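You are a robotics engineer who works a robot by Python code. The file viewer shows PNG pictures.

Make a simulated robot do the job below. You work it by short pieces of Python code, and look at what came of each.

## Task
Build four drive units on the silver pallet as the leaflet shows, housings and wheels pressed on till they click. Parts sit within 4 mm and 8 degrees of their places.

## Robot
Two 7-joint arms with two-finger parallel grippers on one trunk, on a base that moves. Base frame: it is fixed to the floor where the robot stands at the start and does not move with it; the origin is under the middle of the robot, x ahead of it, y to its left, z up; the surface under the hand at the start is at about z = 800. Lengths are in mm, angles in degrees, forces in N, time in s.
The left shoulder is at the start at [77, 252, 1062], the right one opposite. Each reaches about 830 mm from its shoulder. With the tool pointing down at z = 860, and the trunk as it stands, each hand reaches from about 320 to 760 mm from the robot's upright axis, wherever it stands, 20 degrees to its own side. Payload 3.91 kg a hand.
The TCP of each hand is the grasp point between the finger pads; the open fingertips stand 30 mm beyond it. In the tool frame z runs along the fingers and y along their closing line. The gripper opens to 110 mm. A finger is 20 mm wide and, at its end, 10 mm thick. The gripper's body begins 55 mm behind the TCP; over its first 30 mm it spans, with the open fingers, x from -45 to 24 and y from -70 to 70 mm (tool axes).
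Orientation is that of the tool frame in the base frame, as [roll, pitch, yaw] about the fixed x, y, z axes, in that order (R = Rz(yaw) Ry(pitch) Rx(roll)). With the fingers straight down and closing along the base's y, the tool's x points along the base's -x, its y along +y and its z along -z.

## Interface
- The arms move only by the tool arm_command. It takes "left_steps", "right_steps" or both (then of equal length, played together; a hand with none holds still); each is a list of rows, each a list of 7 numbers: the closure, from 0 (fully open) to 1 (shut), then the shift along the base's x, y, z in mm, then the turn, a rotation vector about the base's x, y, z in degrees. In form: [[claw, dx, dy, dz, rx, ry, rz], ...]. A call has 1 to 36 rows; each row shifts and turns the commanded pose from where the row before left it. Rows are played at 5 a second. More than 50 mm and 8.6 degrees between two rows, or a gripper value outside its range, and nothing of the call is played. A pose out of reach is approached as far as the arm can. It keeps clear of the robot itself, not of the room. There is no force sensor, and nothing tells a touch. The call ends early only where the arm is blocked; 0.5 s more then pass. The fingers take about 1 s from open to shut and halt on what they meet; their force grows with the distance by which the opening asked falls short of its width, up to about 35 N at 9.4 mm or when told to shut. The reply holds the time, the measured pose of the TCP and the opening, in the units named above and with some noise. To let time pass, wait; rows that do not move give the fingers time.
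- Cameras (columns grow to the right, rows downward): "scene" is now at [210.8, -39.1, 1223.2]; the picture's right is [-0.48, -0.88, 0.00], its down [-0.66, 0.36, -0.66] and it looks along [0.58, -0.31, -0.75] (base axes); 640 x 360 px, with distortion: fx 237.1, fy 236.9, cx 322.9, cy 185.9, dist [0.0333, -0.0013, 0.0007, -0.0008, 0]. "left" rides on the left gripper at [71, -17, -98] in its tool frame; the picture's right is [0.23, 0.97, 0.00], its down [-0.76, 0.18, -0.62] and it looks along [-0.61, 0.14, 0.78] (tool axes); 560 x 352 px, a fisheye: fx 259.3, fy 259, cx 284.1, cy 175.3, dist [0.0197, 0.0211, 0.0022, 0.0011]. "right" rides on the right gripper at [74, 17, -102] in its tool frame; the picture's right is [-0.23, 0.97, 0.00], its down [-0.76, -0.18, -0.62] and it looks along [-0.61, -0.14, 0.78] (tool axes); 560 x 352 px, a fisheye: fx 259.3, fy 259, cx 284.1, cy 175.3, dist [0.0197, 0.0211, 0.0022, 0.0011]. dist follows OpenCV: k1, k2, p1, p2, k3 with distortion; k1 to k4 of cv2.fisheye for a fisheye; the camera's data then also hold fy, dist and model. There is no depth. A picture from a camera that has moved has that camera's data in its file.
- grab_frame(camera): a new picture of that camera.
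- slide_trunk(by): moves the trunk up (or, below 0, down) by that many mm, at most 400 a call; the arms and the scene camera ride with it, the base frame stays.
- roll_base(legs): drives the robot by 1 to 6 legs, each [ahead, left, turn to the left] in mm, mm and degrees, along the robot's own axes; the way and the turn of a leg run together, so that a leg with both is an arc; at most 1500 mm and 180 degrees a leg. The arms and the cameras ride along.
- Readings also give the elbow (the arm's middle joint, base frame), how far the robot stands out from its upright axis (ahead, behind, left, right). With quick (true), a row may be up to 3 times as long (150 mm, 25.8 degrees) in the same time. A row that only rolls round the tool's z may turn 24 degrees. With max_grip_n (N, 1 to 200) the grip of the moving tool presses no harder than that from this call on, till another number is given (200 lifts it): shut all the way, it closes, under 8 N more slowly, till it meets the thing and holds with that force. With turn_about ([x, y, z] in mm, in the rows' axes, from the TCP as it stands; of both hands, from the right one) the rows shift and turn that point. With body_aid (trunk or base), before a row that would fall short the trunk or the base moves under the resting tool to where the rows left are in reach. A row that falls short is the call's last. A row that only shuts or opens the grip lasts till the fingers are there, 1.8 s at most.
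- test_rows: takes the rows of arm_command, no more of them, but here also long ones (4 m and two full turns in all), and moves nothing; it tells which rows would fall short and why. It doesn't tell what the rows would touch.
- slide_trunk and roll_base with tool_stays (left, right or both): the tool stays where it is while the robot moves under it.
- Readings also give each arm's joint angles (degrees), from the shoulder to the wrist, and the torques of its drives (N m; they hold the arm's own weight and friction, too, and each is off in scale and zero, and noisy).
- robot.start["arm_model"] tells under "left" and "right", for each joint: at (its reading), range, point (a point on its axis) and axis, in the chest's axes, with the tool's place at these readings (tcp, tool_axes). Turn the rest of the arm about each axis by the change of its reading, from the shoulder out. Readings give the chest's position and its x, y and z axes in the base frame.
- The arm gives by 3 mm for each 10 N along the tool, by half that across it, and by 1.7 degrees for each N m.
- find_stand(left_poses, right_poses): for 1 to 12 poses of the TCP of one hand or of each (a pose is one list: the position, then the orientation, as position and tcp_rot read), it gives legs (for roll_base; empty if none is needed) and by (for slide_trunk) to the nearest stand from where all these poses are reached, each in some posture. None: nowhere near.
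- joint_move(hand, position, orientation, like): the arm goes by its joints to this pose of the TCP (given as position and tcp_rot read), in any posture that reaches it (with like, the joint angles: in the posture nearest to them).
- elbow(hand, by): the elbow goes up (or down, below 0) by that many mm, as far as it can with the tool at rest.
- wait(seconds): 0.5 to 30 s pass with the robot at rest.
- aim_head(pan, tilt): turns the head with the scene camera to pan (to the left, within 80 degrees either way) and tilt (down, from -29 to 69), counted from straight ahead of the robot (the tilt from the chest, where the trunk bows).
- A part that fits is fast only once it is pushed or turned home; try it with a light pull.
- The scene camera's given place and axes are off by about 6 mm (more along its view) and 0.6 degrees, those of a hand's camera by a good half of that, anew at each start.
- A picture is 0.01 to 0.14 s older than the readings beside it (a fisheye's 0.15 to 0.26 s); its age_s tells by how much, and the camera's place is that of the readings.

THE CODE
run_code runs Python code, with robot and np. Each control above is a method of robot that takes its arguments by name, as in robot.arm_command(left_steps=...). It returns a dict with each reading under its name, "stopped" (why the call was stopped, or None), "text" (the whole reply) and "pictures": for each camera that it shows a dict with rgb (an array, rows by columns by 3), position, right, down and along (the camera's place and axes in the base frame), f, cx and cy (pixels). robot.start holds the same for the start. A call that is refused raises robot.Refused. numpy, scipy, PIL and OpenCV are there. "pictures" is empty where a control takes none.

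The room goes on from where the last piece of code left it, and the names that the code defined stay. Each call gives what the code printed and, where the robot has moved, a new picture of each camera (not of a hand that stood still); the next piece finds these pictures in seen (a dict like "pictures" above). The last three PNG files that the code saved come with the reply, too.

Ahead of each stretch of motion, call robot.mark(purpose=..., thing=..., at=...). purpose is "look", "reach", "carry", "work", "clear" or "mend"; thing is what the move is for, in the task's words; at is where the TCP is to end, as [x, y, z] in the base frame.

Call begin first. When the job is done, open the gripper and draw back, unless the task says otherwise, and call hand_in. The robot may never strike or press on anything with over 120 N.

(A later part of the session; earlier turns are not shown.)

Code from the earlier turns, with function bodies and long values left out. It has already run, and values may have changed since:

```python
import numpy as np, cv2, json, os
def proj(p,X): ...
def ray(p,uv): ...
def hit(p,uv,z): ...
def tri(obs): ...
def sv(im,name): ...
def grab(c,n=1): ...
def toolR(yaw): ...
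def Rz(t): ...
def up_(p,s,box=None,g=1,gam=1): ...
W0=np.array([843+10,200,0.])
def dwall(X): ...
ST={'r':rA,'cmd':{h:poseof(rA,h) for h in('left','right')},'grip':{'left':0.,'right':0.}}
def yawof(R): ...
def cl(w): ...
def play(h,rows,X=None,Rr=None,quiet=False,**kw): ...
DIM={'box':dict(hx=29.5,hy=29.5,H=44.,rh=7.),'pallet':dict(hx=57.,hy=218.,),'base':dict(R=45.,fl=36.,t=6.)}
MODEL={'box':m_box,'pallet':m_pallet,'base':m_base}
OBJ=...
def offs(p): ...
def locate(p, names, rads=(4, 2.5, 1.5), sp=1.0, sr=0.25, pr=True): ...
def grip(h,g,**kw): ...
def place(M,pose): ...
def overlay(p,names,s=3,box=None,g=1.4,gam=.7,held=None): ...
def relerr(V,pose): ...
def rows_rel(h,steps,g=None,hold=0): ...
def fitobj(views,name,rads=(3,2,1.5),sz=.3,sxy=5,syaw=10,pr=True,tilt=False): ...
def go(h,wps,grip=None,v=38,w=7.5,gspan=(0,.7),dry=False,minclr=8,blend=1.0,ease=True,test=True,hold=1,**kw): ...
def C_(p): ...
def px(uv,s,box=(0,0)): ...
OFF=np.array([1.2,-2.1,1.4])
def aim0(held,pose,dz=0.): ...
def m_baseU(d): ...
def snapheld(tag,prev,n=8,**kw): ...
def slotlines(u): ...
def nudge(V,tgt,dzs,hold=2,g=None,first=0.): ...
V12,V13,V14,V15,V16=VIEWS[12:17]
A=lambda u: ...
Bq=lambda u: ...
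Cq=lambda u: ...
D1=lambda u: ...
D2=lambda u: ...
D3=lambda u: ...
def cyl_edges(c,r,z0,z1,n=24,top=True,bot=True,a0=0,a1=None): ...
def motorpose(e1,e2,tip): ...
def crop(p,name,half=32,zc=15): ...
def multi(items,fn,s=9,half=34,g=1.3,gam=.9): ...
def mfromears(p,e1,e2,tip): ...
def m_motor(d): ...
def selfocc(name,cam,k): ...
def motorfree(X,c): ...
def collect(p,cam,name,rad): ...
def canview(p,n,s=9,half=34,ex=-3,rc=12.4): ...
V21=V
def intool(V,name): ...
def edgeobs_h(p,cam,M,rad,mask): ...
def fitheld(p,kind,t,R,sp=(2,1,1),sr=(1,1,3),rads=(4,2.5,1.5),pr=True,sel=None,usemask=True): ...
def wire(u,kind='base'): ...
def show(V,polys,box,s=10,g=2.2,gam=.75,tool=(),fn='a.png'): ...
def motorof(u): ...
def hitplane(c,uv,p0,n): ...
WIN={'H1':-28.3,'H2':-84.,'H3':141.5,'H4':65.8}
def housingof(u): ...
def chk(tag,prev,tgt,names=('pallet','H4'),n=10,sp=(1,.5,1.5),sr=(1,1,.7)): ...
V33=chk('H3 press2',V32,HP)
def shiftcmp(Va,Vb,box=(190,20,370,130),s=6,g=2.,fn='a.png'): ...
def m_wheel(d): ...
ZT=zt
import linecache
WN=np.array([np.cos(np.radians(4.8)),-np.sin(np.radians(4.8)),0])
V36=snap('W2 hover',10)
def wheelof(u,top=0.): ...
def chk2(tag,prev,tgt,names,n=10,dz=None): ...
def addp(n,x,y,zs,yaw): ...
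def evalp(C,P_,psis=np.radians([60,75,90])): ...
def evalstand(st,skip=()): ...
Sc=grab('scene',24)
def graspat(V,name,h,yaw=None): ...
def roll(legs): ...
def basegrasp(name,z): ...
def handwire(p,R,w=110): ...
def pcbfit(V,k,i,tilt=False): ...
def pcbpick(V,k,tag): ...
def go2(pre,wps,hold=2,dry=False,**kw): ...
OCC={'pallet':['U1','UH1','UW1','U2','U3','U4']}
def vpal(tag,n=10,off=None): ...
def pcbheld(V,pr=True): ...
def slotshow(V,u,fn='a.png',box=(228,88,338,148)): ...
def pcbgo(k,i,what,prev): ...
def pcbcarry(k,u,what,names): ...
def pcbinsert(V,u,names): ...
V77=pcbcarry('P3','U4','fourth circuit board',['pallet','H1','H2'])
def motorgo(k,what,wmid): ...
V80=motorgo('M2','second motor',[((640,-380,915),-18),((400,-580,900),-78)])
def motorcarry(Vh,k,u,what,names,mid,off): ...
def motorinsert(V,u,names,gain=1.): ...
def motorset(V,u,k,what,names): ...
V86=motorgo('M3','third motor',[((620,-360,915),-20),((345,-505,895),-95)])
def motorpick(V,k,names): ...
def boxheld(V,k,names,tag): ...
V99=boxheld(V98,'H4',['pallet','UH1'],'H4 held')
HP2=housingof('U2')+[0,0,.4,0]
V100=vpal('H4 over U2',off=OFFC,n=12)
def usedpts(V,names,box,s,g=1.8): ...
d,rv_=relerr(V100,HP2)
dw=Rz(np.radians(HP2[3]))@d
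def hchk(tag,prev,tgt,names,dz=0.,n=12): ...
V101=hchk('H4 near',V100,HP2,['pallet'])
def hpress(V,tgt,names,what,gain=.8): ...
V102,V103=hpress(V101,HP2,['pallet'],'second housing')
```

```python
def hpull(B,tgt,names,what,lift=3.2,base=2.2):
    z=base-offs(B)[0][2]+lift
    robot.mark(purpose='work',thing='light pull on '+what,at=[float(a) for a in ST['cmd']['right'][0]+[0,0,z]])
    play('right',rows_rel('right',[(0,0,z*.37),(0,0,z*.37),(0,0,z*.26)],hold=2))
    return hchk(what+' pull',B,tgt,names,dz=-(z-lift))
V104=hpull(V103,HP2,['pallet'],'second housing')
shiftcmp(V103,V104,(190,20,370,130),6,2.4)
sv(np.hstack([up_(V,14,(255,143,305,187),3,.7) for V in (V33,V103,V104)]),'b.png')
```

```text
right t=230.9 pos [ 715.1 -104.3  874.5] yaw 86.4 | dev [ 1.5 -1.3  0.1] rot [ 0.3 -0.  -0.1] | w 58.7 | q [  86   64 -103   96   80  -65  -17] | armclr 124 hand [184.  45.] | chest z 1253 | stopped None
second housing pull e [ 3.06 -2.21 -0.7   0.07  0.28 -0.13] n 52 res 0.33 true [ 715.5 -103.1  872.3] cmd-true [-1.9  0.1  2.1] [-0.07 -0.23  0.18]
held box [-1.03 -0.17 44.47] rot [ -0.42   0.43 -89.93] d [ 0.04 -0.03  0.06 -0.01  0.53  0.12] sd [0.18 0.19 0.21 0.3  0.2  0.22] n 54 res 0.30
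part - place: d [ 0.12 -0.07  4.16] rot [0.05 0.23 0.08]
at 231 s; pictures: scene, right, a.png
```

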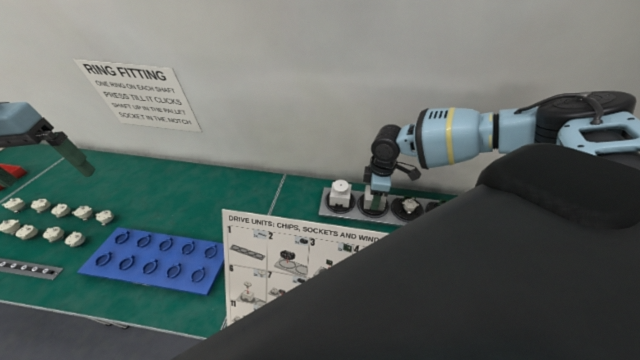

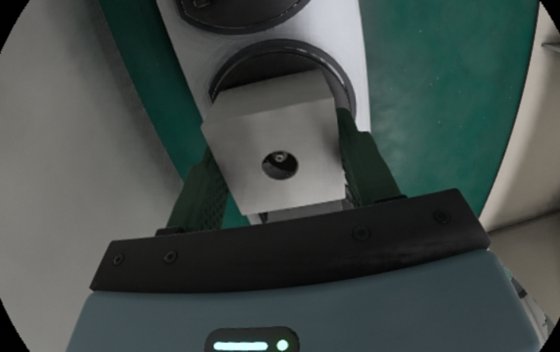

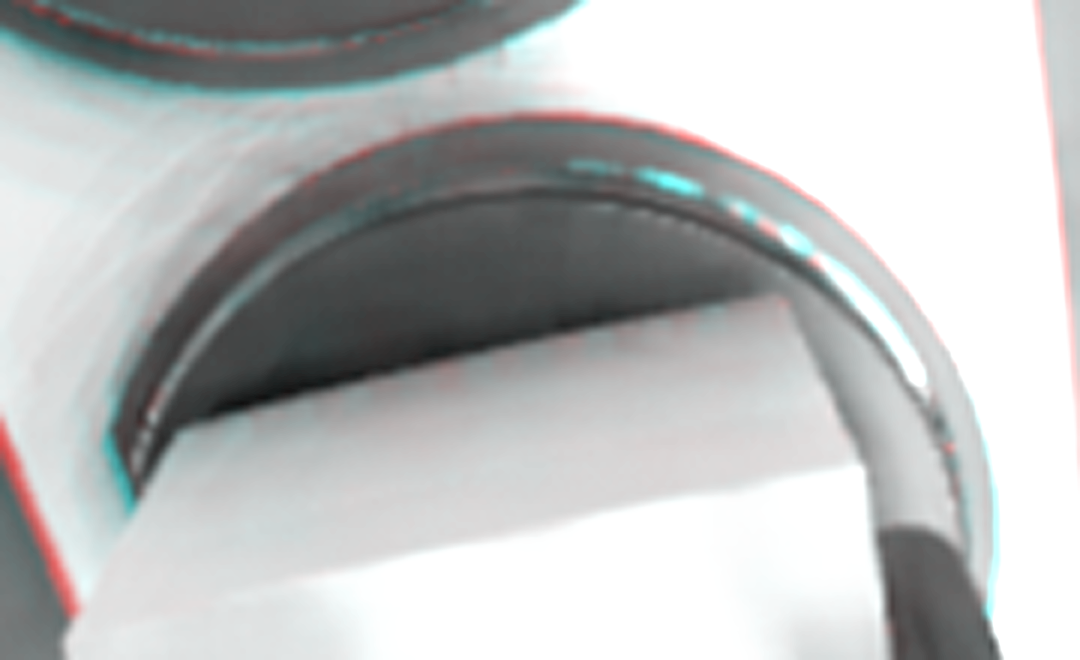

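```python
sv(np.hstack([up_(V,9,(255,143,305,187),3,.7) for V in (V33,V103,V104)]),'c.png')
def hset(C,tgt,u,k,what,names):
    d,_=relerr(C,tgt);d0=LASTSEAT
    robot.mark(purpose='clear',thing=what,at=[float(a) for a in ST['cmd']['right'][0]+[0,0,45]])
    z=d[2]-d0+.3
    play('right',rows_rel('right',[(0,0,-z*.55),(0,0,-z*.45)])+[[cl(72),0,0,0,0,0,0]])
    m='UH'+u[1];OBJ[m]={'kind':'box','pose':np.array(tgt,float).copy(),'table':False};OCC['pallet']+=[m]
    W=vpal(what+' released',n=12);W['e']=C['e']+[0,0,-1.,0,0,0];locate(W,names,sp=3,sr=.25,rads=(5,3,2,1.5));fitobj([W],m,sz=1,rads=(4,2,1.5,1.2),tilt=True);return W
LASTSEAT=.86
V105=hset(V104,HP2,'U2','H4','second housing',['pallet'])
sv(overlay(V105,['UH2','pallet'],4,(160,10,400,230),1.5,.7),'a.png')
```

```text
part - place: d [ 0.12 -0.07  4.16] rot [0.05 0.23 0.08]
right t=232.1 pos [ 715.6 -102.2  870.5] yaw 86.4 | dev [ 2.   0.8 -0.3] rot [ 0.3 -0.  -0.1] | w 72.4 | q [  86   64 -103   95   80  -64  -17] | armclr 123 hand [177.  45.] | chest z 1253 | stopped None
second housing released e [ 2.63 -1.93  0.29  0.08  0.27 -0.11] n 54 res 0.28 true [ 715.1 -102.8  869.7] cmd-true [-1.4 -0.2  1.1] [-0.08 -0.22  0.16]
UH2 [ 715.14 -101.7   824.62   -3.81] moved [-0.26  0.2   0.87 -0.21] tilt [-0.21  0.18] n 52 res 0.28
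at 232 s; pictures: scene, right, c.png, a.png
```

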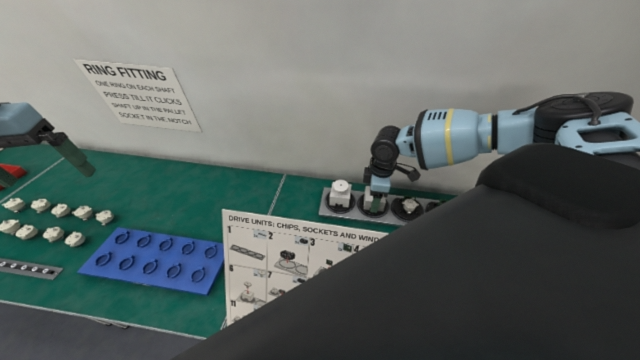

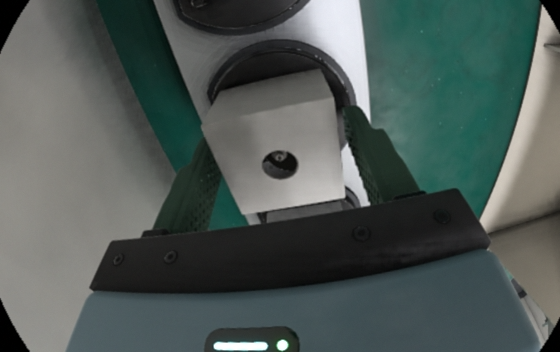

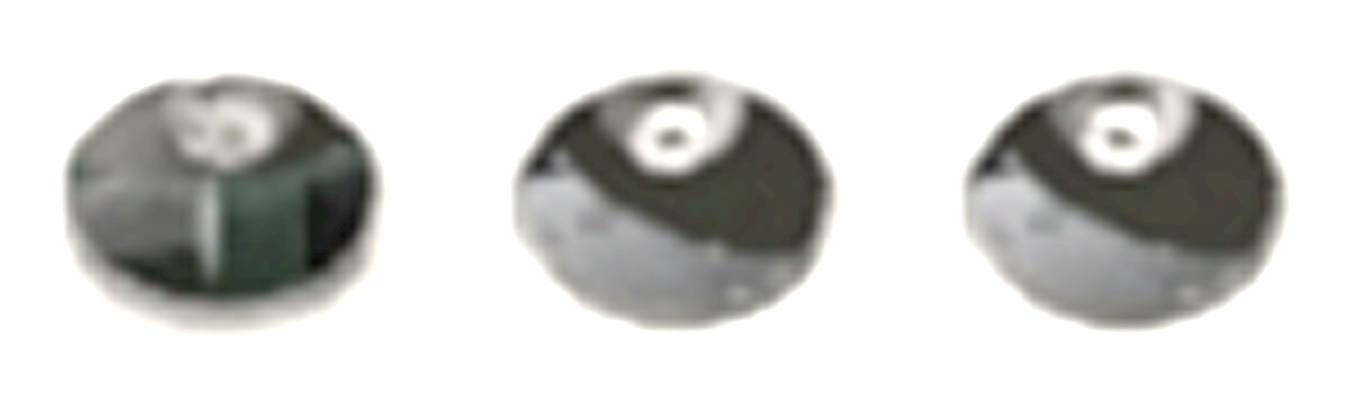

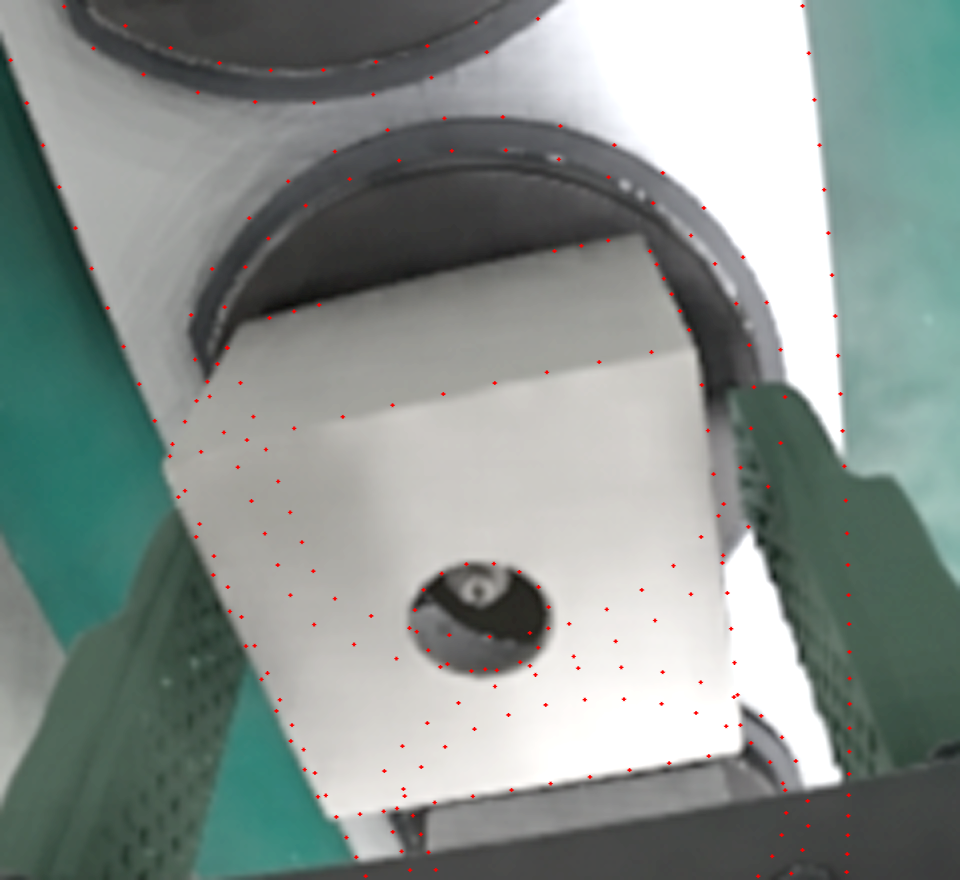

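```python
sv(up_(V77,3,(0,100,300,260),1.6,.8),'a.png')
SCs=grab('scene',10);sv(up_(SCs,6,(50,40,230,150),1.2,.8),'b.png')
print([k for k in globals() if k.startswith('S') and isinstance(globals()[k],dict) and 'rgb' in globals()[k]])
sv(up_(Sc,6,(0,50,180,160),1.2,.8),'c.png')
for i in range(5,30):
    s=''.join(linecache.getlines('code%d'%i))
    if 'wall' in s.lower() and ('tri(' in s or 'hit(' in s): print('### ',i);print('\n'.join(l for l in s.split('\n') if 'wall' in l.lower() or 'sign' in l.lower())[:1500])
```

```text
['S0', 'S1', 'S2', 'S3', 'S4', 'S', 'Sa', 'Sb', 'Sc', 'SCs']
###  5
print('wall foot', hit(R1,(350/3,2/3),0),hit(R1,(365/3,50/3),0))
at 232 s; pictures: a.png, b.png, c.png
```

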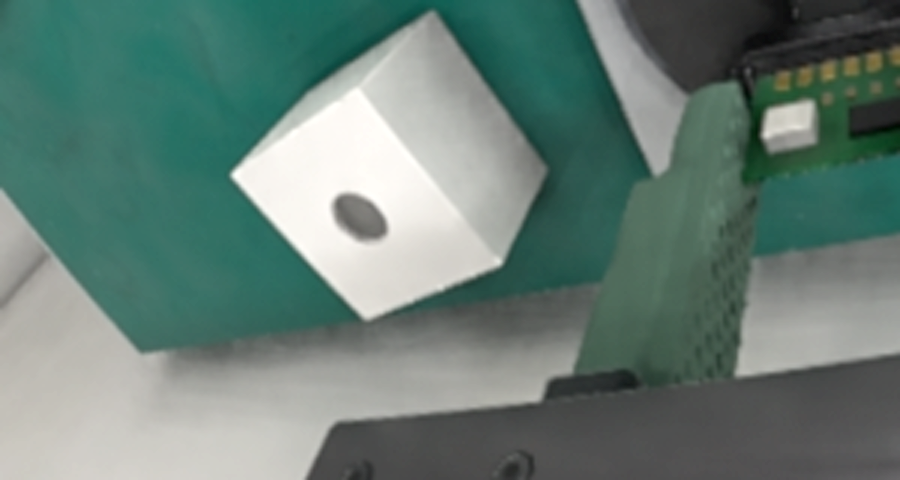

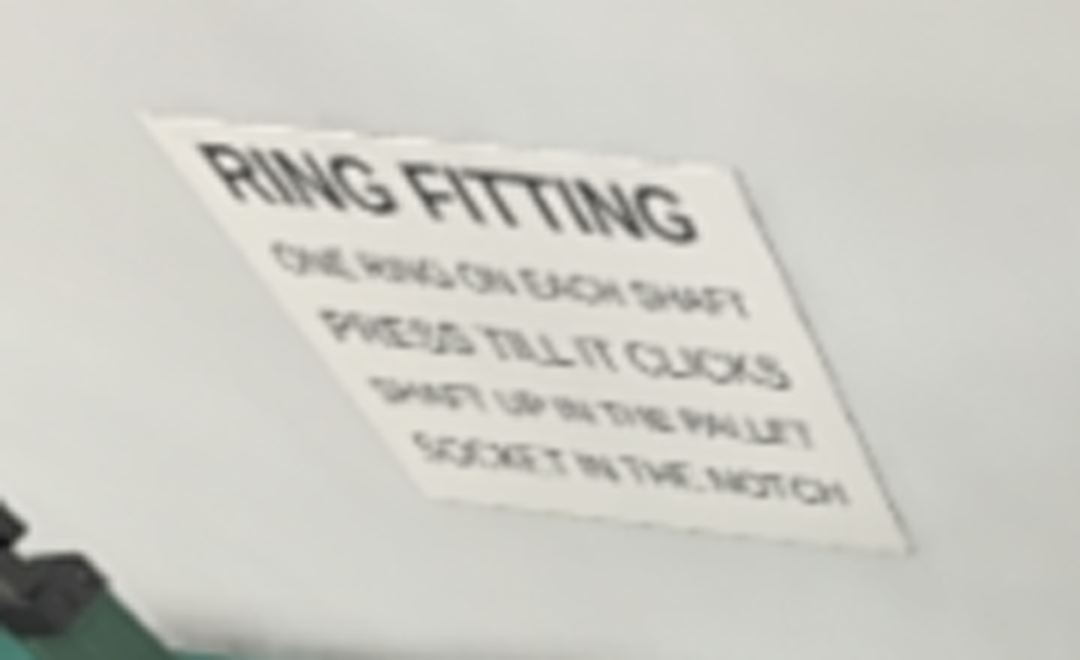

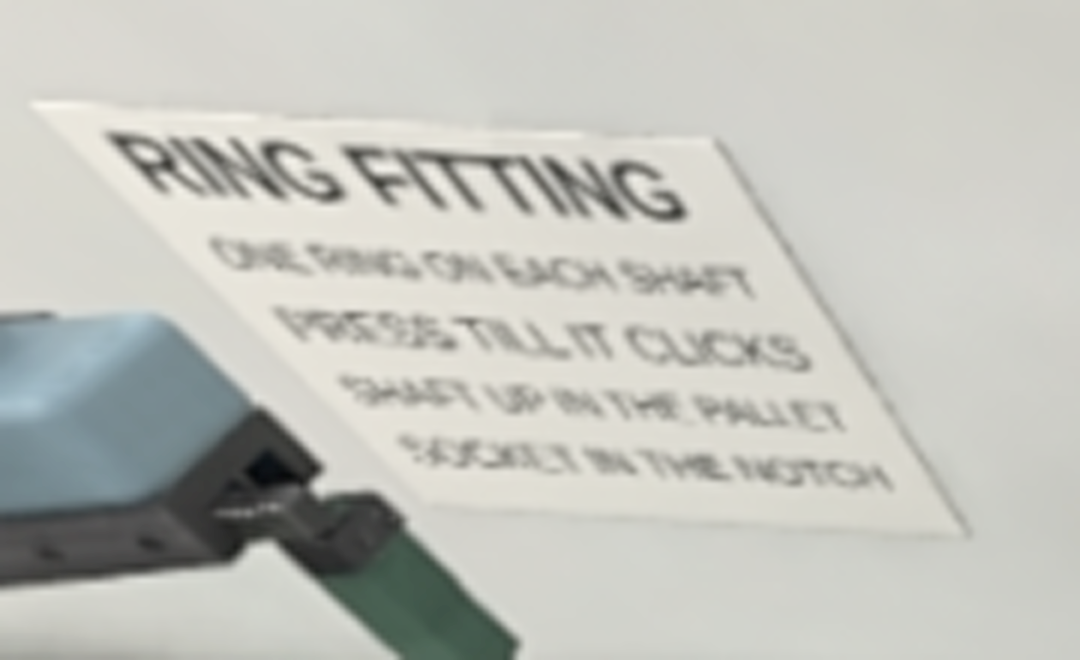

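```python
for uv in [(145,351),(250,343),(500,298),(850,238)]:
    X=hit(C_(V77),px(uv,3,(0,100)),ZT);print(X.round(1),'to model wall',dwall(X).round(1))
# vertical room corner: azimuth lines
obs=[(V86,(985,350)),(V86,(1110,505)),(V80,(815,345)),(V80,(835,385)),(V14,(185,445)),(V14,(85,660)),(V21,(305,360)),(V21,(250,470)),(V36,(240,315)),(V36,(130,480)),(V77,(2*(45/3),2*(100+258/3)))]
A=[];B=[]
for V,uv in obs:
    c=C_(V);d=ray(c,px(uv,2));n=np.array([-d[1],d[0]]);n/=np.linalg.norm(n);A.append(n);B.append(n@c['position'][:2])
A=np.array(A);B=np.array(B);x=np.linalg.lstsq(A,B,rcond=None)[0];print('corner',x.round(),(A@x-B).round(),'to model wall',dwall(np.r_[x,800]).round(1))
for a,b_ in (((912,552),(968,536)),((735,168),(718,138))):
    X,res=tri([(SCs,px(a,6,(50,40))),(Sc,px(b_,6,(0,50)))]);print(X.round(),dwall(X).round())
```

```text
[ 771.3 -695.7  796.5] to model wall [6.4]
[ 783.  -610.2  796.5] to model wall [2.]
[ 791.1 -464.5  796.5] to model wall [6.1]
[ 799.7 -336.7  796.5] to model wall [8.2]
corner [  753. -1095.] [ -5. -12.   0.   3.  -6.   5.   6.   4.   6.   3.  -4.] to model wall [-8.6]
[894. 487. 935.] [-17.]
[ 900.  490. 1144.] [-23.]
at 232 s; pictures: none, as the robot has not moved
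```

```python
W0=W0+WN*8
OFFC=np.array([-1.6,0.,2.4])
o=OBJ['H2']['pose'];yH=WIN['H2']+180;tg=np.array([o[0],o[1],888])+OFFC;p0=ST['cmd']['right'][0]
wps=[(p0+[0,0,48],None),(p0+[0,-60,50],None),(tg+[-3,40,24],yH),(tg,yH)]
rows=go('right',wps,grip=cl(76),v=40,dry=True);d=np.cumsum(np.array(rows)[:,1:4],0);print((p0+d).round()[:4])
robot.mark(purpose='reach',thing='third housing',at=[float(a) for a in tg-[0,0,48]])
r=go('right',wps,grip=cl(76),v=40,hold=2)
V106=vpal('H2 hover',off=OFFC)
locate(V106,['pallet','H2','H1','W4'],sp=2,sr=.2,rads=(5,3,2,1.5));fitobj([V106],'H2',rads=(2,1.5))
sv(overlay(V106,['pallet','H2','H1','W4'],2,None,1.3,.8),'a.png')
```

```text
rows 13 clear leaflet/wall [177.  17.] every row is in reach
[[ 714. -103.  879.]
 [ 714. -107.  904.]
 [ 714. -129.  918.]
 [ 714. -164.  920.]]
right t=235.2 pos [ 720.6 -450.6  891.2] yaw 95.7 | dev [ 1.1 -1.2  0.8] rot [ 0.  -0.  -0.3] | w 76.0 | q [  87   99 -109   84   97  -58  -78] | armclr 174 hand [317.  16.] | chest z 1251 | stopped None
H2 hover e [ 3.78 -2.42 -0.28 -0.02  0.07 -0.32] n 179 res 0.43 true [ 722.1 -449.7  888.7] cmd-true [-2.6  0.3  1.7] [ 0.02 -0.02  0.37]
H2 [ 721.07 -449.    796.53    6.48] moved [-0.04  0.36 -0.37  0.44] tilt [0. 0.] n 74 res 0.46
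at 235 s; pictures: scene, right, a.png
```

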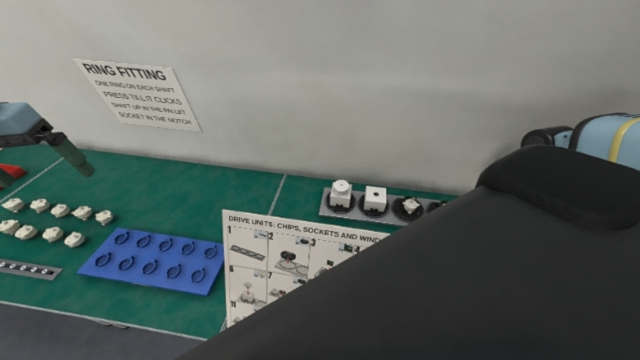

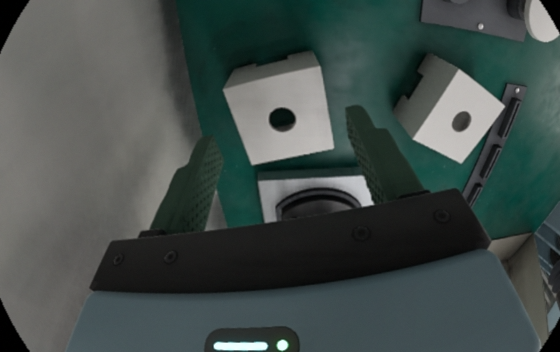

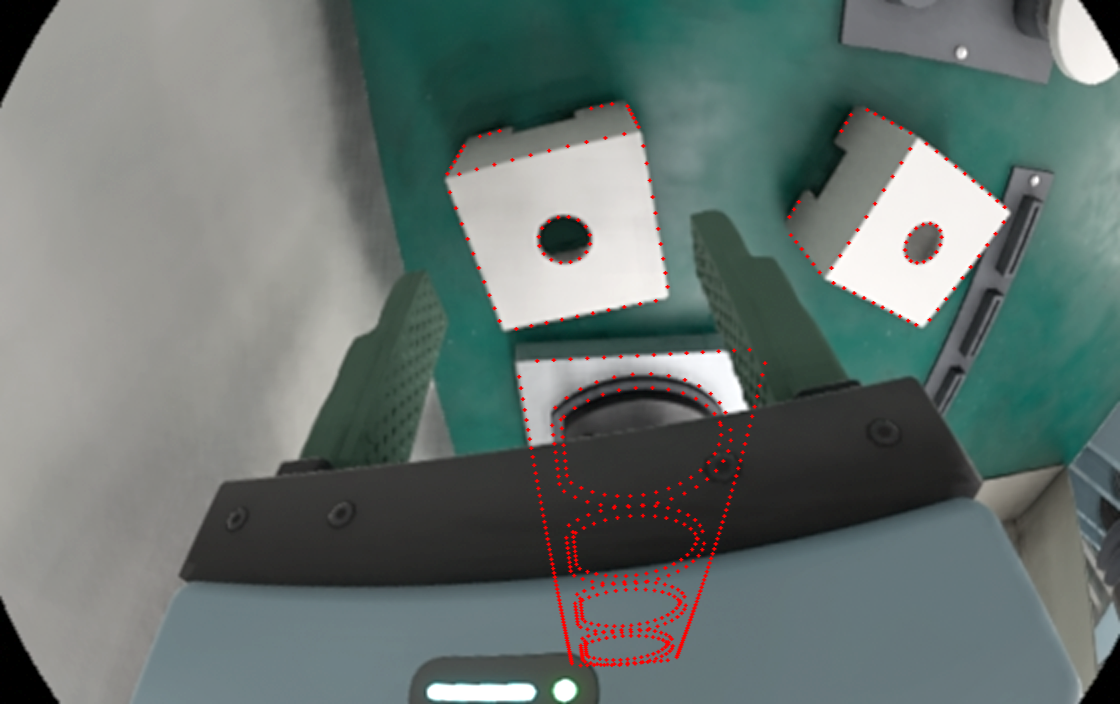

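```python
def boxpick(V,k,names,yaw):
    o=OBJ[k]['pose'];op,oR=offs(V);yaw=yaw+((o[3]-yaw+45)%90-45);tg=np.array([o[0],o[1],ZT+43.3])+op;Rg=toolR(yawof(oR@toolR(yaw)));print(tg-ST['cmd']['right'][0],yawof(Rg))
    go('right',[(tg,Rg)],grip=cl(71),gspan=(.3,1),v=25,hold=0);grip('right',1.0,max_grip_n=35)
    W=boxheld(V,k,names,k+' held');assert 57.5<ST['r']['right_grip_width']<60;return W
V107=boxpick(V106,'H2',['pallet','H1'],96)
sv(overlay(V107,[],3,(130,20,450,260),1.1,1,held=V107['held']),'b.png')
OFFC4=np.array([-.4,-1.,2.4]);HP4=housingof('U4')+[0,0,.4,0]
p,R=aim0(V107['held'],HP4,46.);p=p-OFF+OFFC4;R=toolR(yawof(R)+.3);print(p,yawof(R));p0=ST['cmd']['right'][0]
wps=[(p0+[-4,0,45],92),(p0+[-18,25,82],62),(p+[0,-6,10],yawof(R)+4),(p,R)]
rows=go('right',wps,v=36,w=8.2,dry=True);d=np.cumsum(np.array(rows)[:,1:7],0);print(np.c_[p0+d[:,:3],d[:,5]+96].round()[:8])
robot.mark(purpose='carry',thing='third housing',at=[float(a) for a in p-[0,0,46]])
r=go('right',wps,v=36,w=8.2,hold=2)
OBJ['H2old']=OBJ.pop('H2')
V108=vpal('H2 over U4',off=OFFC4,n=12)
fitheld(V108,*V107['held'],sp=(1,.5,.3),sr=(.5,1,.5));NM=['pallet','H1','UM3','UH2']
locate(V108,['pallet','H1','UM3'],sp=2,sr=.2,rads=(5,3,2,1.5));relerr(V108,HP4);fitobj([V108],'UH2',sz=1,rads=(2,1.5))
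show(V108,wire('U4'),(200,10,360,110),s=7,g=2.2)
```

```text
[ -1.0159996    0.6723143  -48.92617321] 96.85640866695374
right t=236.8 pos [ 720.6 -448.7  841.8] yaw 96.4 | dev [ 2.1 -0.   0.3] rot [-0.   0.1 -0.5] | w 70.9 | q [  83   93 -115   79  102  -48  -81] | armclr 168 hand [320.  16.] | chest z 1251 | stopped None
right t=237.7 pos [ 720.5 -448.7  841.7] yaw 96.4 | dev [ 2.  -0.   0.2] rot [ 0.1  0.  -0.5] | w 58.5 | q [  83   93 -115   79  102  -48  -81] | armclr 168 hand [320.  16.] | chest z 1251 | stopped None
H2 held e [ 3.41 -1.71 -0.96  0.03  0.1  -0.09] n 65 res 0.37 true [ 720.7 -448.3  839.1] cmd-true [-2.2 -0.4  2.4] [-0.03 -0.05  0.14]
expected [ 0.77 -0.31 42.58] [ 721.06598163 -449.00218457  796.53243186 -263.51823276]
held box [-3.000e-02 -1.400e-01  4.318e+01] rot [-0.01  0.68 -0.16] d [-0.8   0.17  0.6  -0.03  0.64 -0.08] sd [0.18 0.21 0.21 0.32 0.19 0.26] n 57 res 0.38
[ 700.44642306 -314.8588286   915.33751641] -2.990531629278129
rows 15 clear leaflet/wall [169.  19.] every row is in reach
[[ 718. -449.  850.   95.]
 [ 715. -448.  874.   92.]
 [ 712. -444.  893.   85.]
 [ 708. -437.  904.   77.]
 [ 704. -430.  914.   69.]
 [ 701. -422.  921.   61.]
 [ 701. -410.  924.   53.]
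 [ 700. -396.  924.   45.]]
right t=241.3 pos [ 702.5 -315.1  915. ] yaw -3.3 | dev [ 2.1 -0.2 -0.3] rot [ 0.1 -0.1 -0.3] | w 58.5 | q [  85   94 -102  102   85  -64   48] | armclr 174 hand [171.  65.] | chest z 1253 | stopped None
held box [-8.000e-02 -4.000e-02  4.344e+01] rot [0.08 0.25 0.06] d [-0.05  0.1   0.26 -0.09 -0.43 -0.22] sd [0.16 0.19 0.18 0.3  0.18 0.21] n 53 res 0.30
H2 over U4 e [ 1.56 -0.66 -1.15  0.16 -0.35 -0.17] n 233 res 0.23 true [ 700.8 -313.4  912.8] cmd-true [-0.4 -1.4  2.6] [-0.16  0.4   0.22]
part - place: d [ 0.28  0.68 45.59] rot [ 0.26 -0.14  0.3 ]
UH2 [ 714.69 -101.98  824.79   -3.2 ] moved [-0.45 -0.28  0.17  0.61] tilt [0. 0.] n 57 res 0.15
at 241 s; pictures: scene, right, b.png, a.png
```

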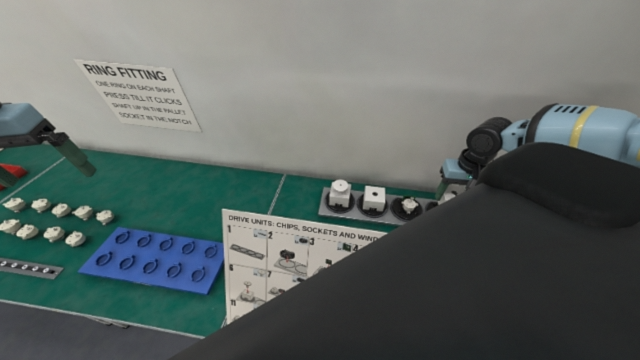

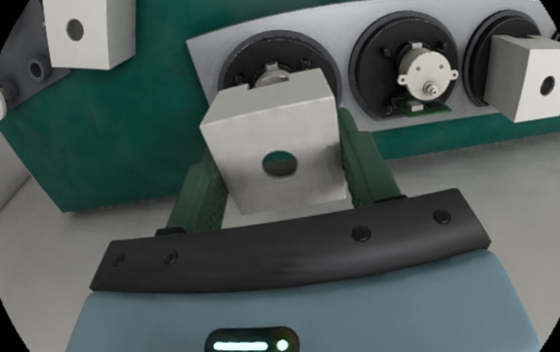

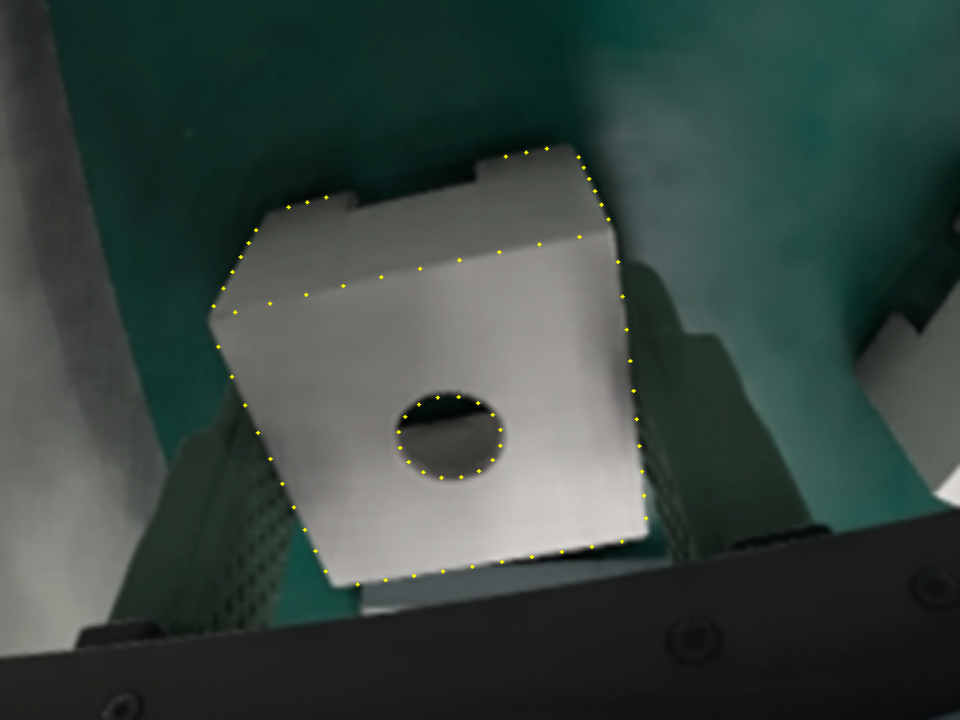

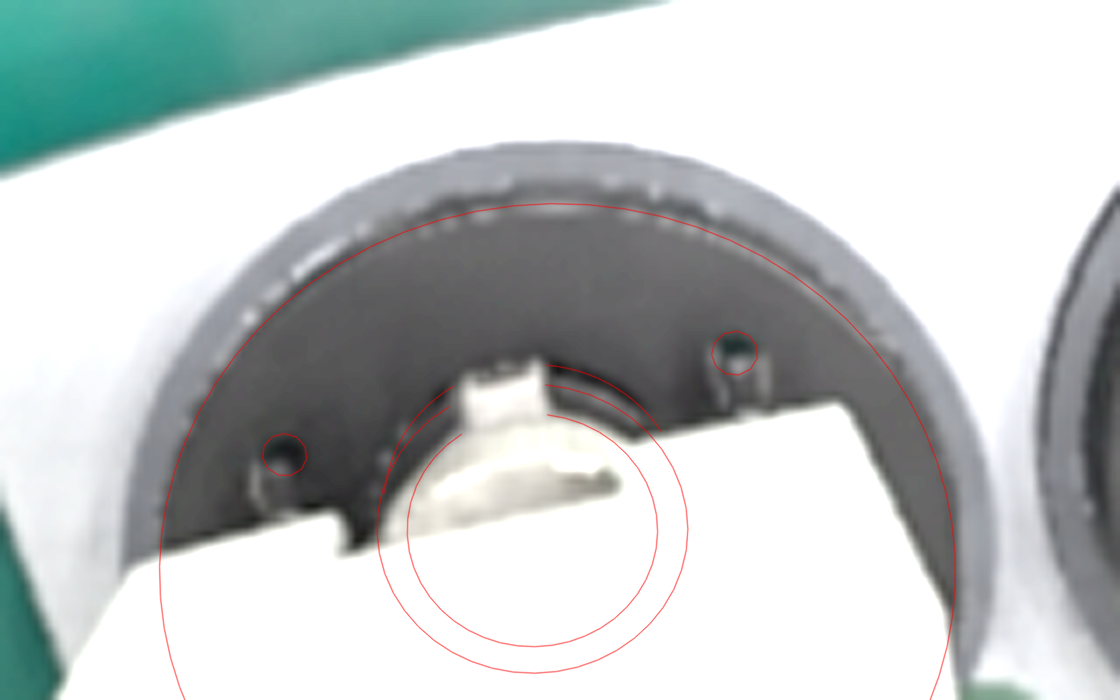

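```python
def hlower(V,tgt,names,tag,gain=.9,dy=0.):
    d,rv_=relerr(V,tgt);dw=Rz(np.radians(tgt[3]))@d
    play('right',rows_rel('right',[(-dw[0]*gain,-dw[1]*gain+dy,-5,0,0,-rv_[2]),(0,0,-12),(0,0,-12),(0,0,-(d[2]-11-29))],hold=2))
    return hchk(tag+' near',V,tgt,names)
NM=['pallet','H1','UM3']
V109=hlower(V108,HP4,NM,'H2',dy=-.3)
d,_=relerr(V109,HP4);assert np.hypot(d[0],d[1])<1.3
V110,V111=hpress(V109,HP4,NM,'third housing')
show(V111 if V111 is not None else V110,wire('U4'),(190,20,370,130),s=6,g=2.2)
```

```text
part - place: d [ 0.28  0.68 45.59] rot [ 0.26 -0.14  0.3 ]
right t=242.6 pos [ 702.6 -316.7  881.7] yaw -3.3 | dev [ 2.4 -0.9  1. ] rot [-0.  -0.1 -0. ] | w 58.5 | q [  82   92 -104  100   85  -58   48] | armclr 171 hand [181.  65.] | chest z 1253 | stopped None
H2 near e [ 1.93 -1.88 -0.43  0.06 -0.32  0.1 ] n 220 res 0.28 true [ 700.9 -315.5  878.9] cmd-true [-0.7 -0.2  1.8] [-0.06  0.37 -0.05]
held box [-0.18 -0.06 43.37] rot [0.06 0.12 0.08] d [-0.1  -0.02 -0.07  0.02 -0.13 -0.01] sd [0.18 0.2  0.21 0.3  0.18 0.22] n 57 res 0.37
part - place: d [ 0.47 -1.51 11.72] rot [ 0.17 -0.12  0.27]
part - place: d [ 0.47 -1.51 11.72] rot [ 0.17 -0.12  0.27]
Traceback (most recent call last):
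  File "code164", line 8, in <module>
    d,_=relerr(V109,HP4);assert np.hypot(d[0],d[1])<1.3
                                ^^^^^^^^^^^^^^^^^^^^^^^
AssertionError
at 243 s; pictures: scene, right
```

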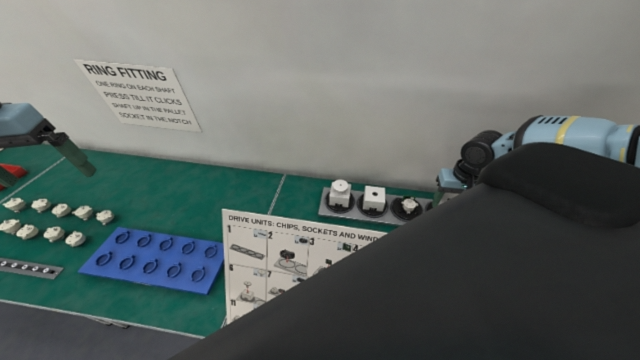

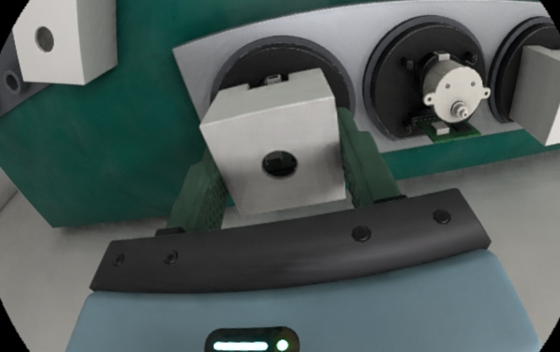

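```python
r=play('right',rows_rel('right',[(-.4,1.2,-1.5,0,0,-.15)],hold=2))
V109=hchk('H2 near2',V109,HP4,NM)
d,_=relerr(V109,HP4);assert np.hypot(d[0],d[1])<1.1
V110,V111=hpress(V109,HP4,NM,'third housing',gain=.6)
show(V111 if V111 is not None else V110,wire('U4'),(190,20,370,130),s=6,g=2.2)
```

```text
right t=243.5 pos [ 701.1 -315.4  878.7] yaw -3.9 | dev [ 1.3 -0.8 -0.5] rot [ 0.2 -0.1 -0.5] | w 58.5 | q [  82   91 -104  100   84  -58   49] | armclr 170 hand [180.  67.] | chest z 1253 | stopped None
H2 near2 e [ 1.14 -1.15 -0.43  0.14 -0.38 -0.21] n 219 res 0.29 true [ 699.7 -313.6  877.4] cmd-true [ 0.1 -0.9  1.8] [-0.14  0.43  0.26]
held box [-0.16 -0.07 43.35] rot [0.06 0.13 0.07] d [-0.08 -0.03 -0.09  0.03 -0.12 -0.01] sd [0.18 0.2  0.21 0.3  0.18 0.22] n 57 res 0.33
part - place: d [-0.79  0.4  10.22] rot [ 0.25 -0.18 -0.19]
part - place: d [-0.79  0.4  10.22] rot [ 0.25 -0.18 -0.19]
part - place: d [-0.79  0.4  10.22] rot [ 0.25 -0.18 -0.19]
right t=244.6 pos [ 701.7 -316.   872.1] yaw -3.7 | dev [ 1.5 -1.2 -0.7] rot [ 0.1 -0.1 -0.3] | w 58.5 | q [  81   91 -105   99   84  -56   49] | armclr 169 hand [183.  66.] | chest z 1253 | stopped None
third housing on pins e [ 1.59 -1.51 -1.03  0.08 -0.39 -0.19] n 215 res 0.29 true [ 700.6 -314.2  870.4] cmd-true [-0.4 -0.6  2.4] [-0.08  0.44  0.24]
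held box [-0.19 -0.07 43.38] rot [0.11 0.1  0.01] d [-0.11 -0.03 -0.06 -0.03 -0.15  0.05] sd [0.18 0.19 0.21 0.3  0.18 0.22] n 57 res 0.36
part - place: d [ 0.16 -0.21  3.2 ] rot [ 0.19 -0.19 -0.16]
part - place: d [ 0.16 -0.21  3.2 ] rot [ 0.19 -0.19 -0.16]
right t=246.1 pos [ 700.6 -315.9  869. ] yaw -3.9 | dev [ 0.4 -1.1  9.2] rot [-0.  -0.1 -0.5] | w 58.5 | q [  80   90 -105   98   85  -56   49] | armclr 170 hand [183.  67.] | chest z 1254 | stopped None
[1.73, 3.35, 0.83, -0.3, 0.11, 0.28, 0.03]
third housing pressed e [ 1.7  -1.16  9.1  -0.01 -0.4  -0.27] n 217 res 0.30 true [ 700.7 -313.9  867.5] cmd-true [-0.5 -0.9 -7.7] [0.01 0.45 0.32]
held box [-0.16 -0.1  43.33] rot [ 0.16  0.1  -0.01] d [-0.08 -0.06 -0.11 -0.07 -0.14  0.07] sd [0.18 0.19 0.21 0.3  0.18 0.21] n 57 res 0.33
part - place: d [0.26 0.08 0.33] rot [ 0.1  -0.21 -0.24]
at 246 s; pictures: scene, right, a.png
```

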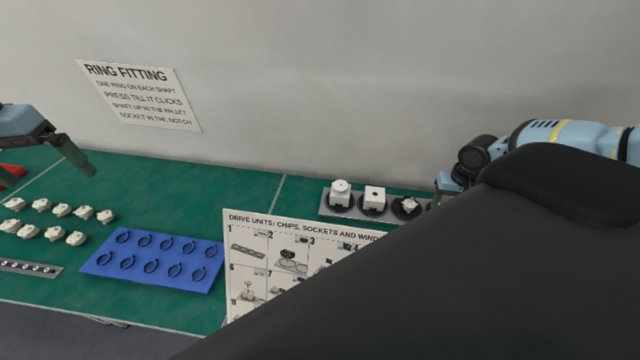

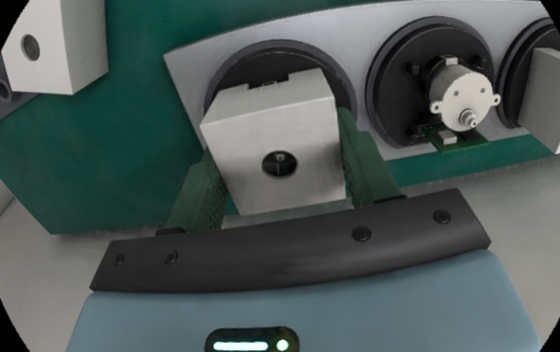

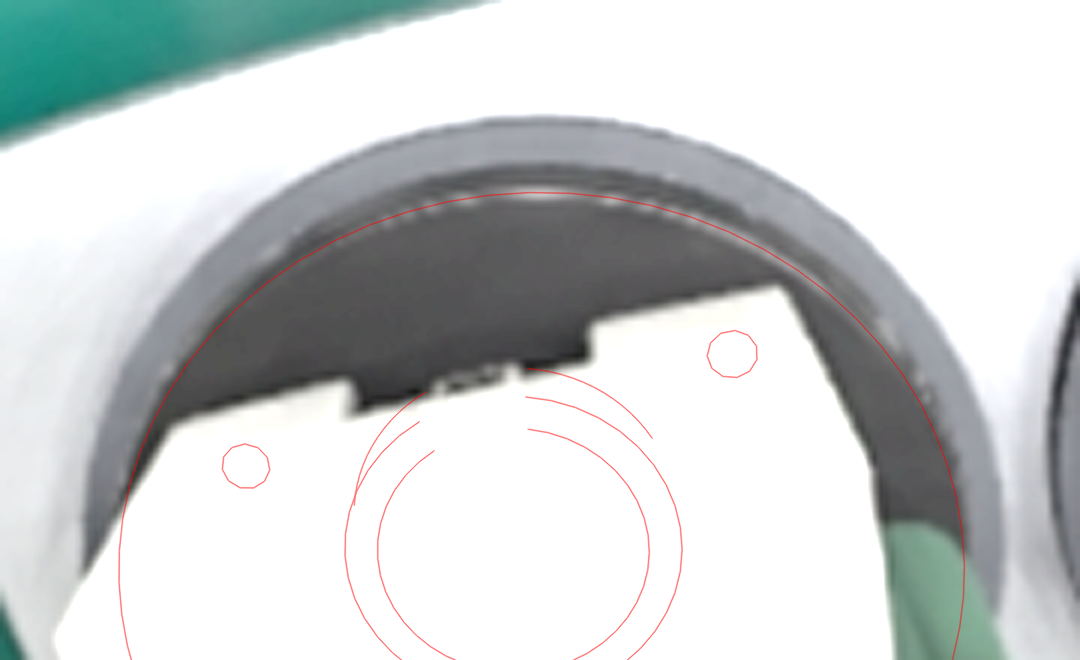

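```python
V112=hpull(V111,HP4,NM,'third housing')
shiftcmp(V111,V112,(190,20,370,190),5,2.2)
```

```text
right t=247.2 pos [ 701.8 -315.2  872.8] yaw -3.8 | dev [ 1.6 -0.4 -0.1] rot [ 0.2 -0.1 -0.4] | w 58.5 | q [  80   91 -104   99   84  -56   49] | armclr 167 hand [182.  66.] | chest z 1252 | stopped None
third housing pull e [ 1.68 -1.42 -1.18  0.1  -0.44 -0.2 ] n 214 res 0.28 true [ 700.7 -314.1  870.3] cmd-true [-0.5 -0.7  2.6] [-0.1   0.49  0.25]
held box [-0.16 -0.09 43.32] rot [ 0.16  0.11 -0.02] d [-0.08 -0.05 -0.12 -0.07 -0.14  0.08] sd [0.18 0.19 0.21 0.3  0.18 0.22] n 57 res 0.38
part - place: d [ 0.29 -0.1   3.15] rot [ 0.21 -0.24 -0.18]
at 247 s; pictures: scene, a.png
```

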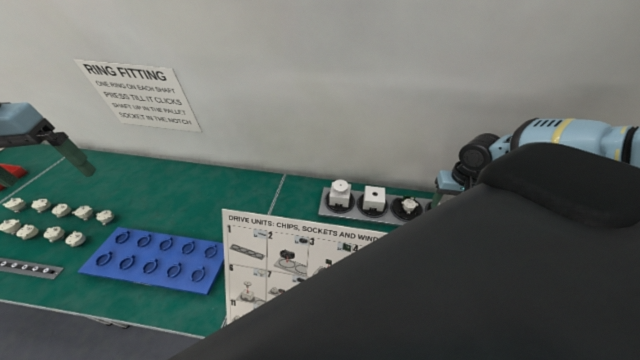

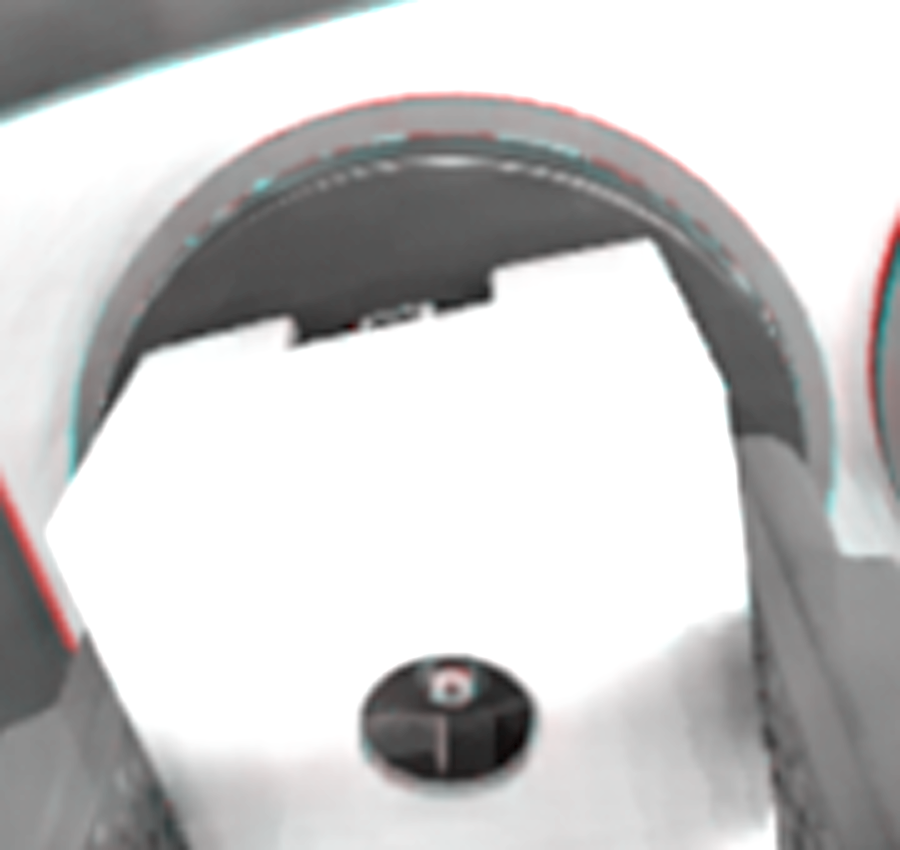

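```python
LASTSEAT=.33
V113=hset(V112,HP4,'U4','H2','third housing',NM)
OFFC=np.array([-1.5,-.3,2.2])
o=OBJ['H1']['pose'];yH=WIN['H1']+90;tg=np.array([o[0],o[1],886])+OFFC;p0=ST['cmd']['right'][0]
wps=[(p0+[0,0,48],None),(p0+[-45,-40,48],20),(tg+[8,8,16],yH-4),(tg,yH)]
rows=go('right',wps,grip=cl(76),v=36,w=8.2,dry=True);d=np.cumsum(np.array(rows)[:,1:7],0);print(np.c_[p0+d[:,:3],d[:,5]].round()[:5])
print(robot.test_rows(right_steps=rows+[[rows[-1][0],0,0,-23,0,0,0]]*2+[[rows[-1][0],0,0,40,0,0,0]]*2)['text'])
robot.mark(purpose='reach',thing='fourth housing',at=[float(a) for a in tg-[0,0,46]])
r=go('right',wps,grip=cl(76),v=36,w=8.2,hold=2)
V114=vpal('H1 hover',off=OFFC)
locate(V114,['pallet','H1','rack','UH4'],sp=2,sr=.2,rads=(5,3,2,1.5));fitobj([V114],'H1',rads=(2,1.5))
sv(overlay(V114,['pallet','H1','rack','UH4'],2,None,1.3,.8),'a.png')
```

```text
part - place: d [ 0.29 -0.1   3.15] rot [ 0.21 -0.24 -0.18]
right t=248.5 pos [ 701.7 -315.1  868.3] yaw -3.8 | dev [ 1.5 -0.3 -1.5] rot [ 0.2 -0.2 -0.4] | w 72.6 | q [  80   90 -104   99   84  -56   49] | armclr 167 hand [184.  66.] | chest z 1252 | stopped None
third housing released e [ 1.46 -0.95 -0.85  0.14 -0.45 -0.22] n 206 res 0.32 true [ 700.5 -313.7  867.5] cmd-true [-0.3 -1.2  2.3] [-0.14  0.5   0.27]
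UH4 [ 701.67 -314.03  824.29   -3.83] moved [ 0.8  -0.03  0.54 -0.38] tilt [-0.05 -0.25] n 64 res 0.27
rows 12 clear leaflet/wall [168.  67.] every row is in reach
[[ 700. -315.  878.    0.]
 [ 699. -316.  901.    1.]
 [ 691. -323.  916.    5.]
 [ 677. -335.  918.   12.]
 [ 663. -349.  918.   20.]]
every row is in reach
right t=251.4 pos [ 589.9 -439.1  887.2] yaw 61.2 | dev [ 1.1 -1.5 -1. ] rot [ 0.2  0.1 -0.5] | w 75.7 | q [  83  116 -113  111   82  -51  -30] | armclr 186 hand [222. 146.] | chest z 1251 | stopped None
H1 hover e [ 2.41 -2.9  -0.9   0.31  0.04 -0.49] n 156 res 0.23 true [ 590.  -438.4  885.9] cmd-true [-1.2  0.8  2.3] [-0.31  0.01  0.54]
H1 [ 590.22 -437.23  796.58  -28.16] moved [-0.04  0.03  0.08  0.15] tilt [0. 0.] n 74 res 0.23
at 251 s; pictures: scene, right, a.png
```

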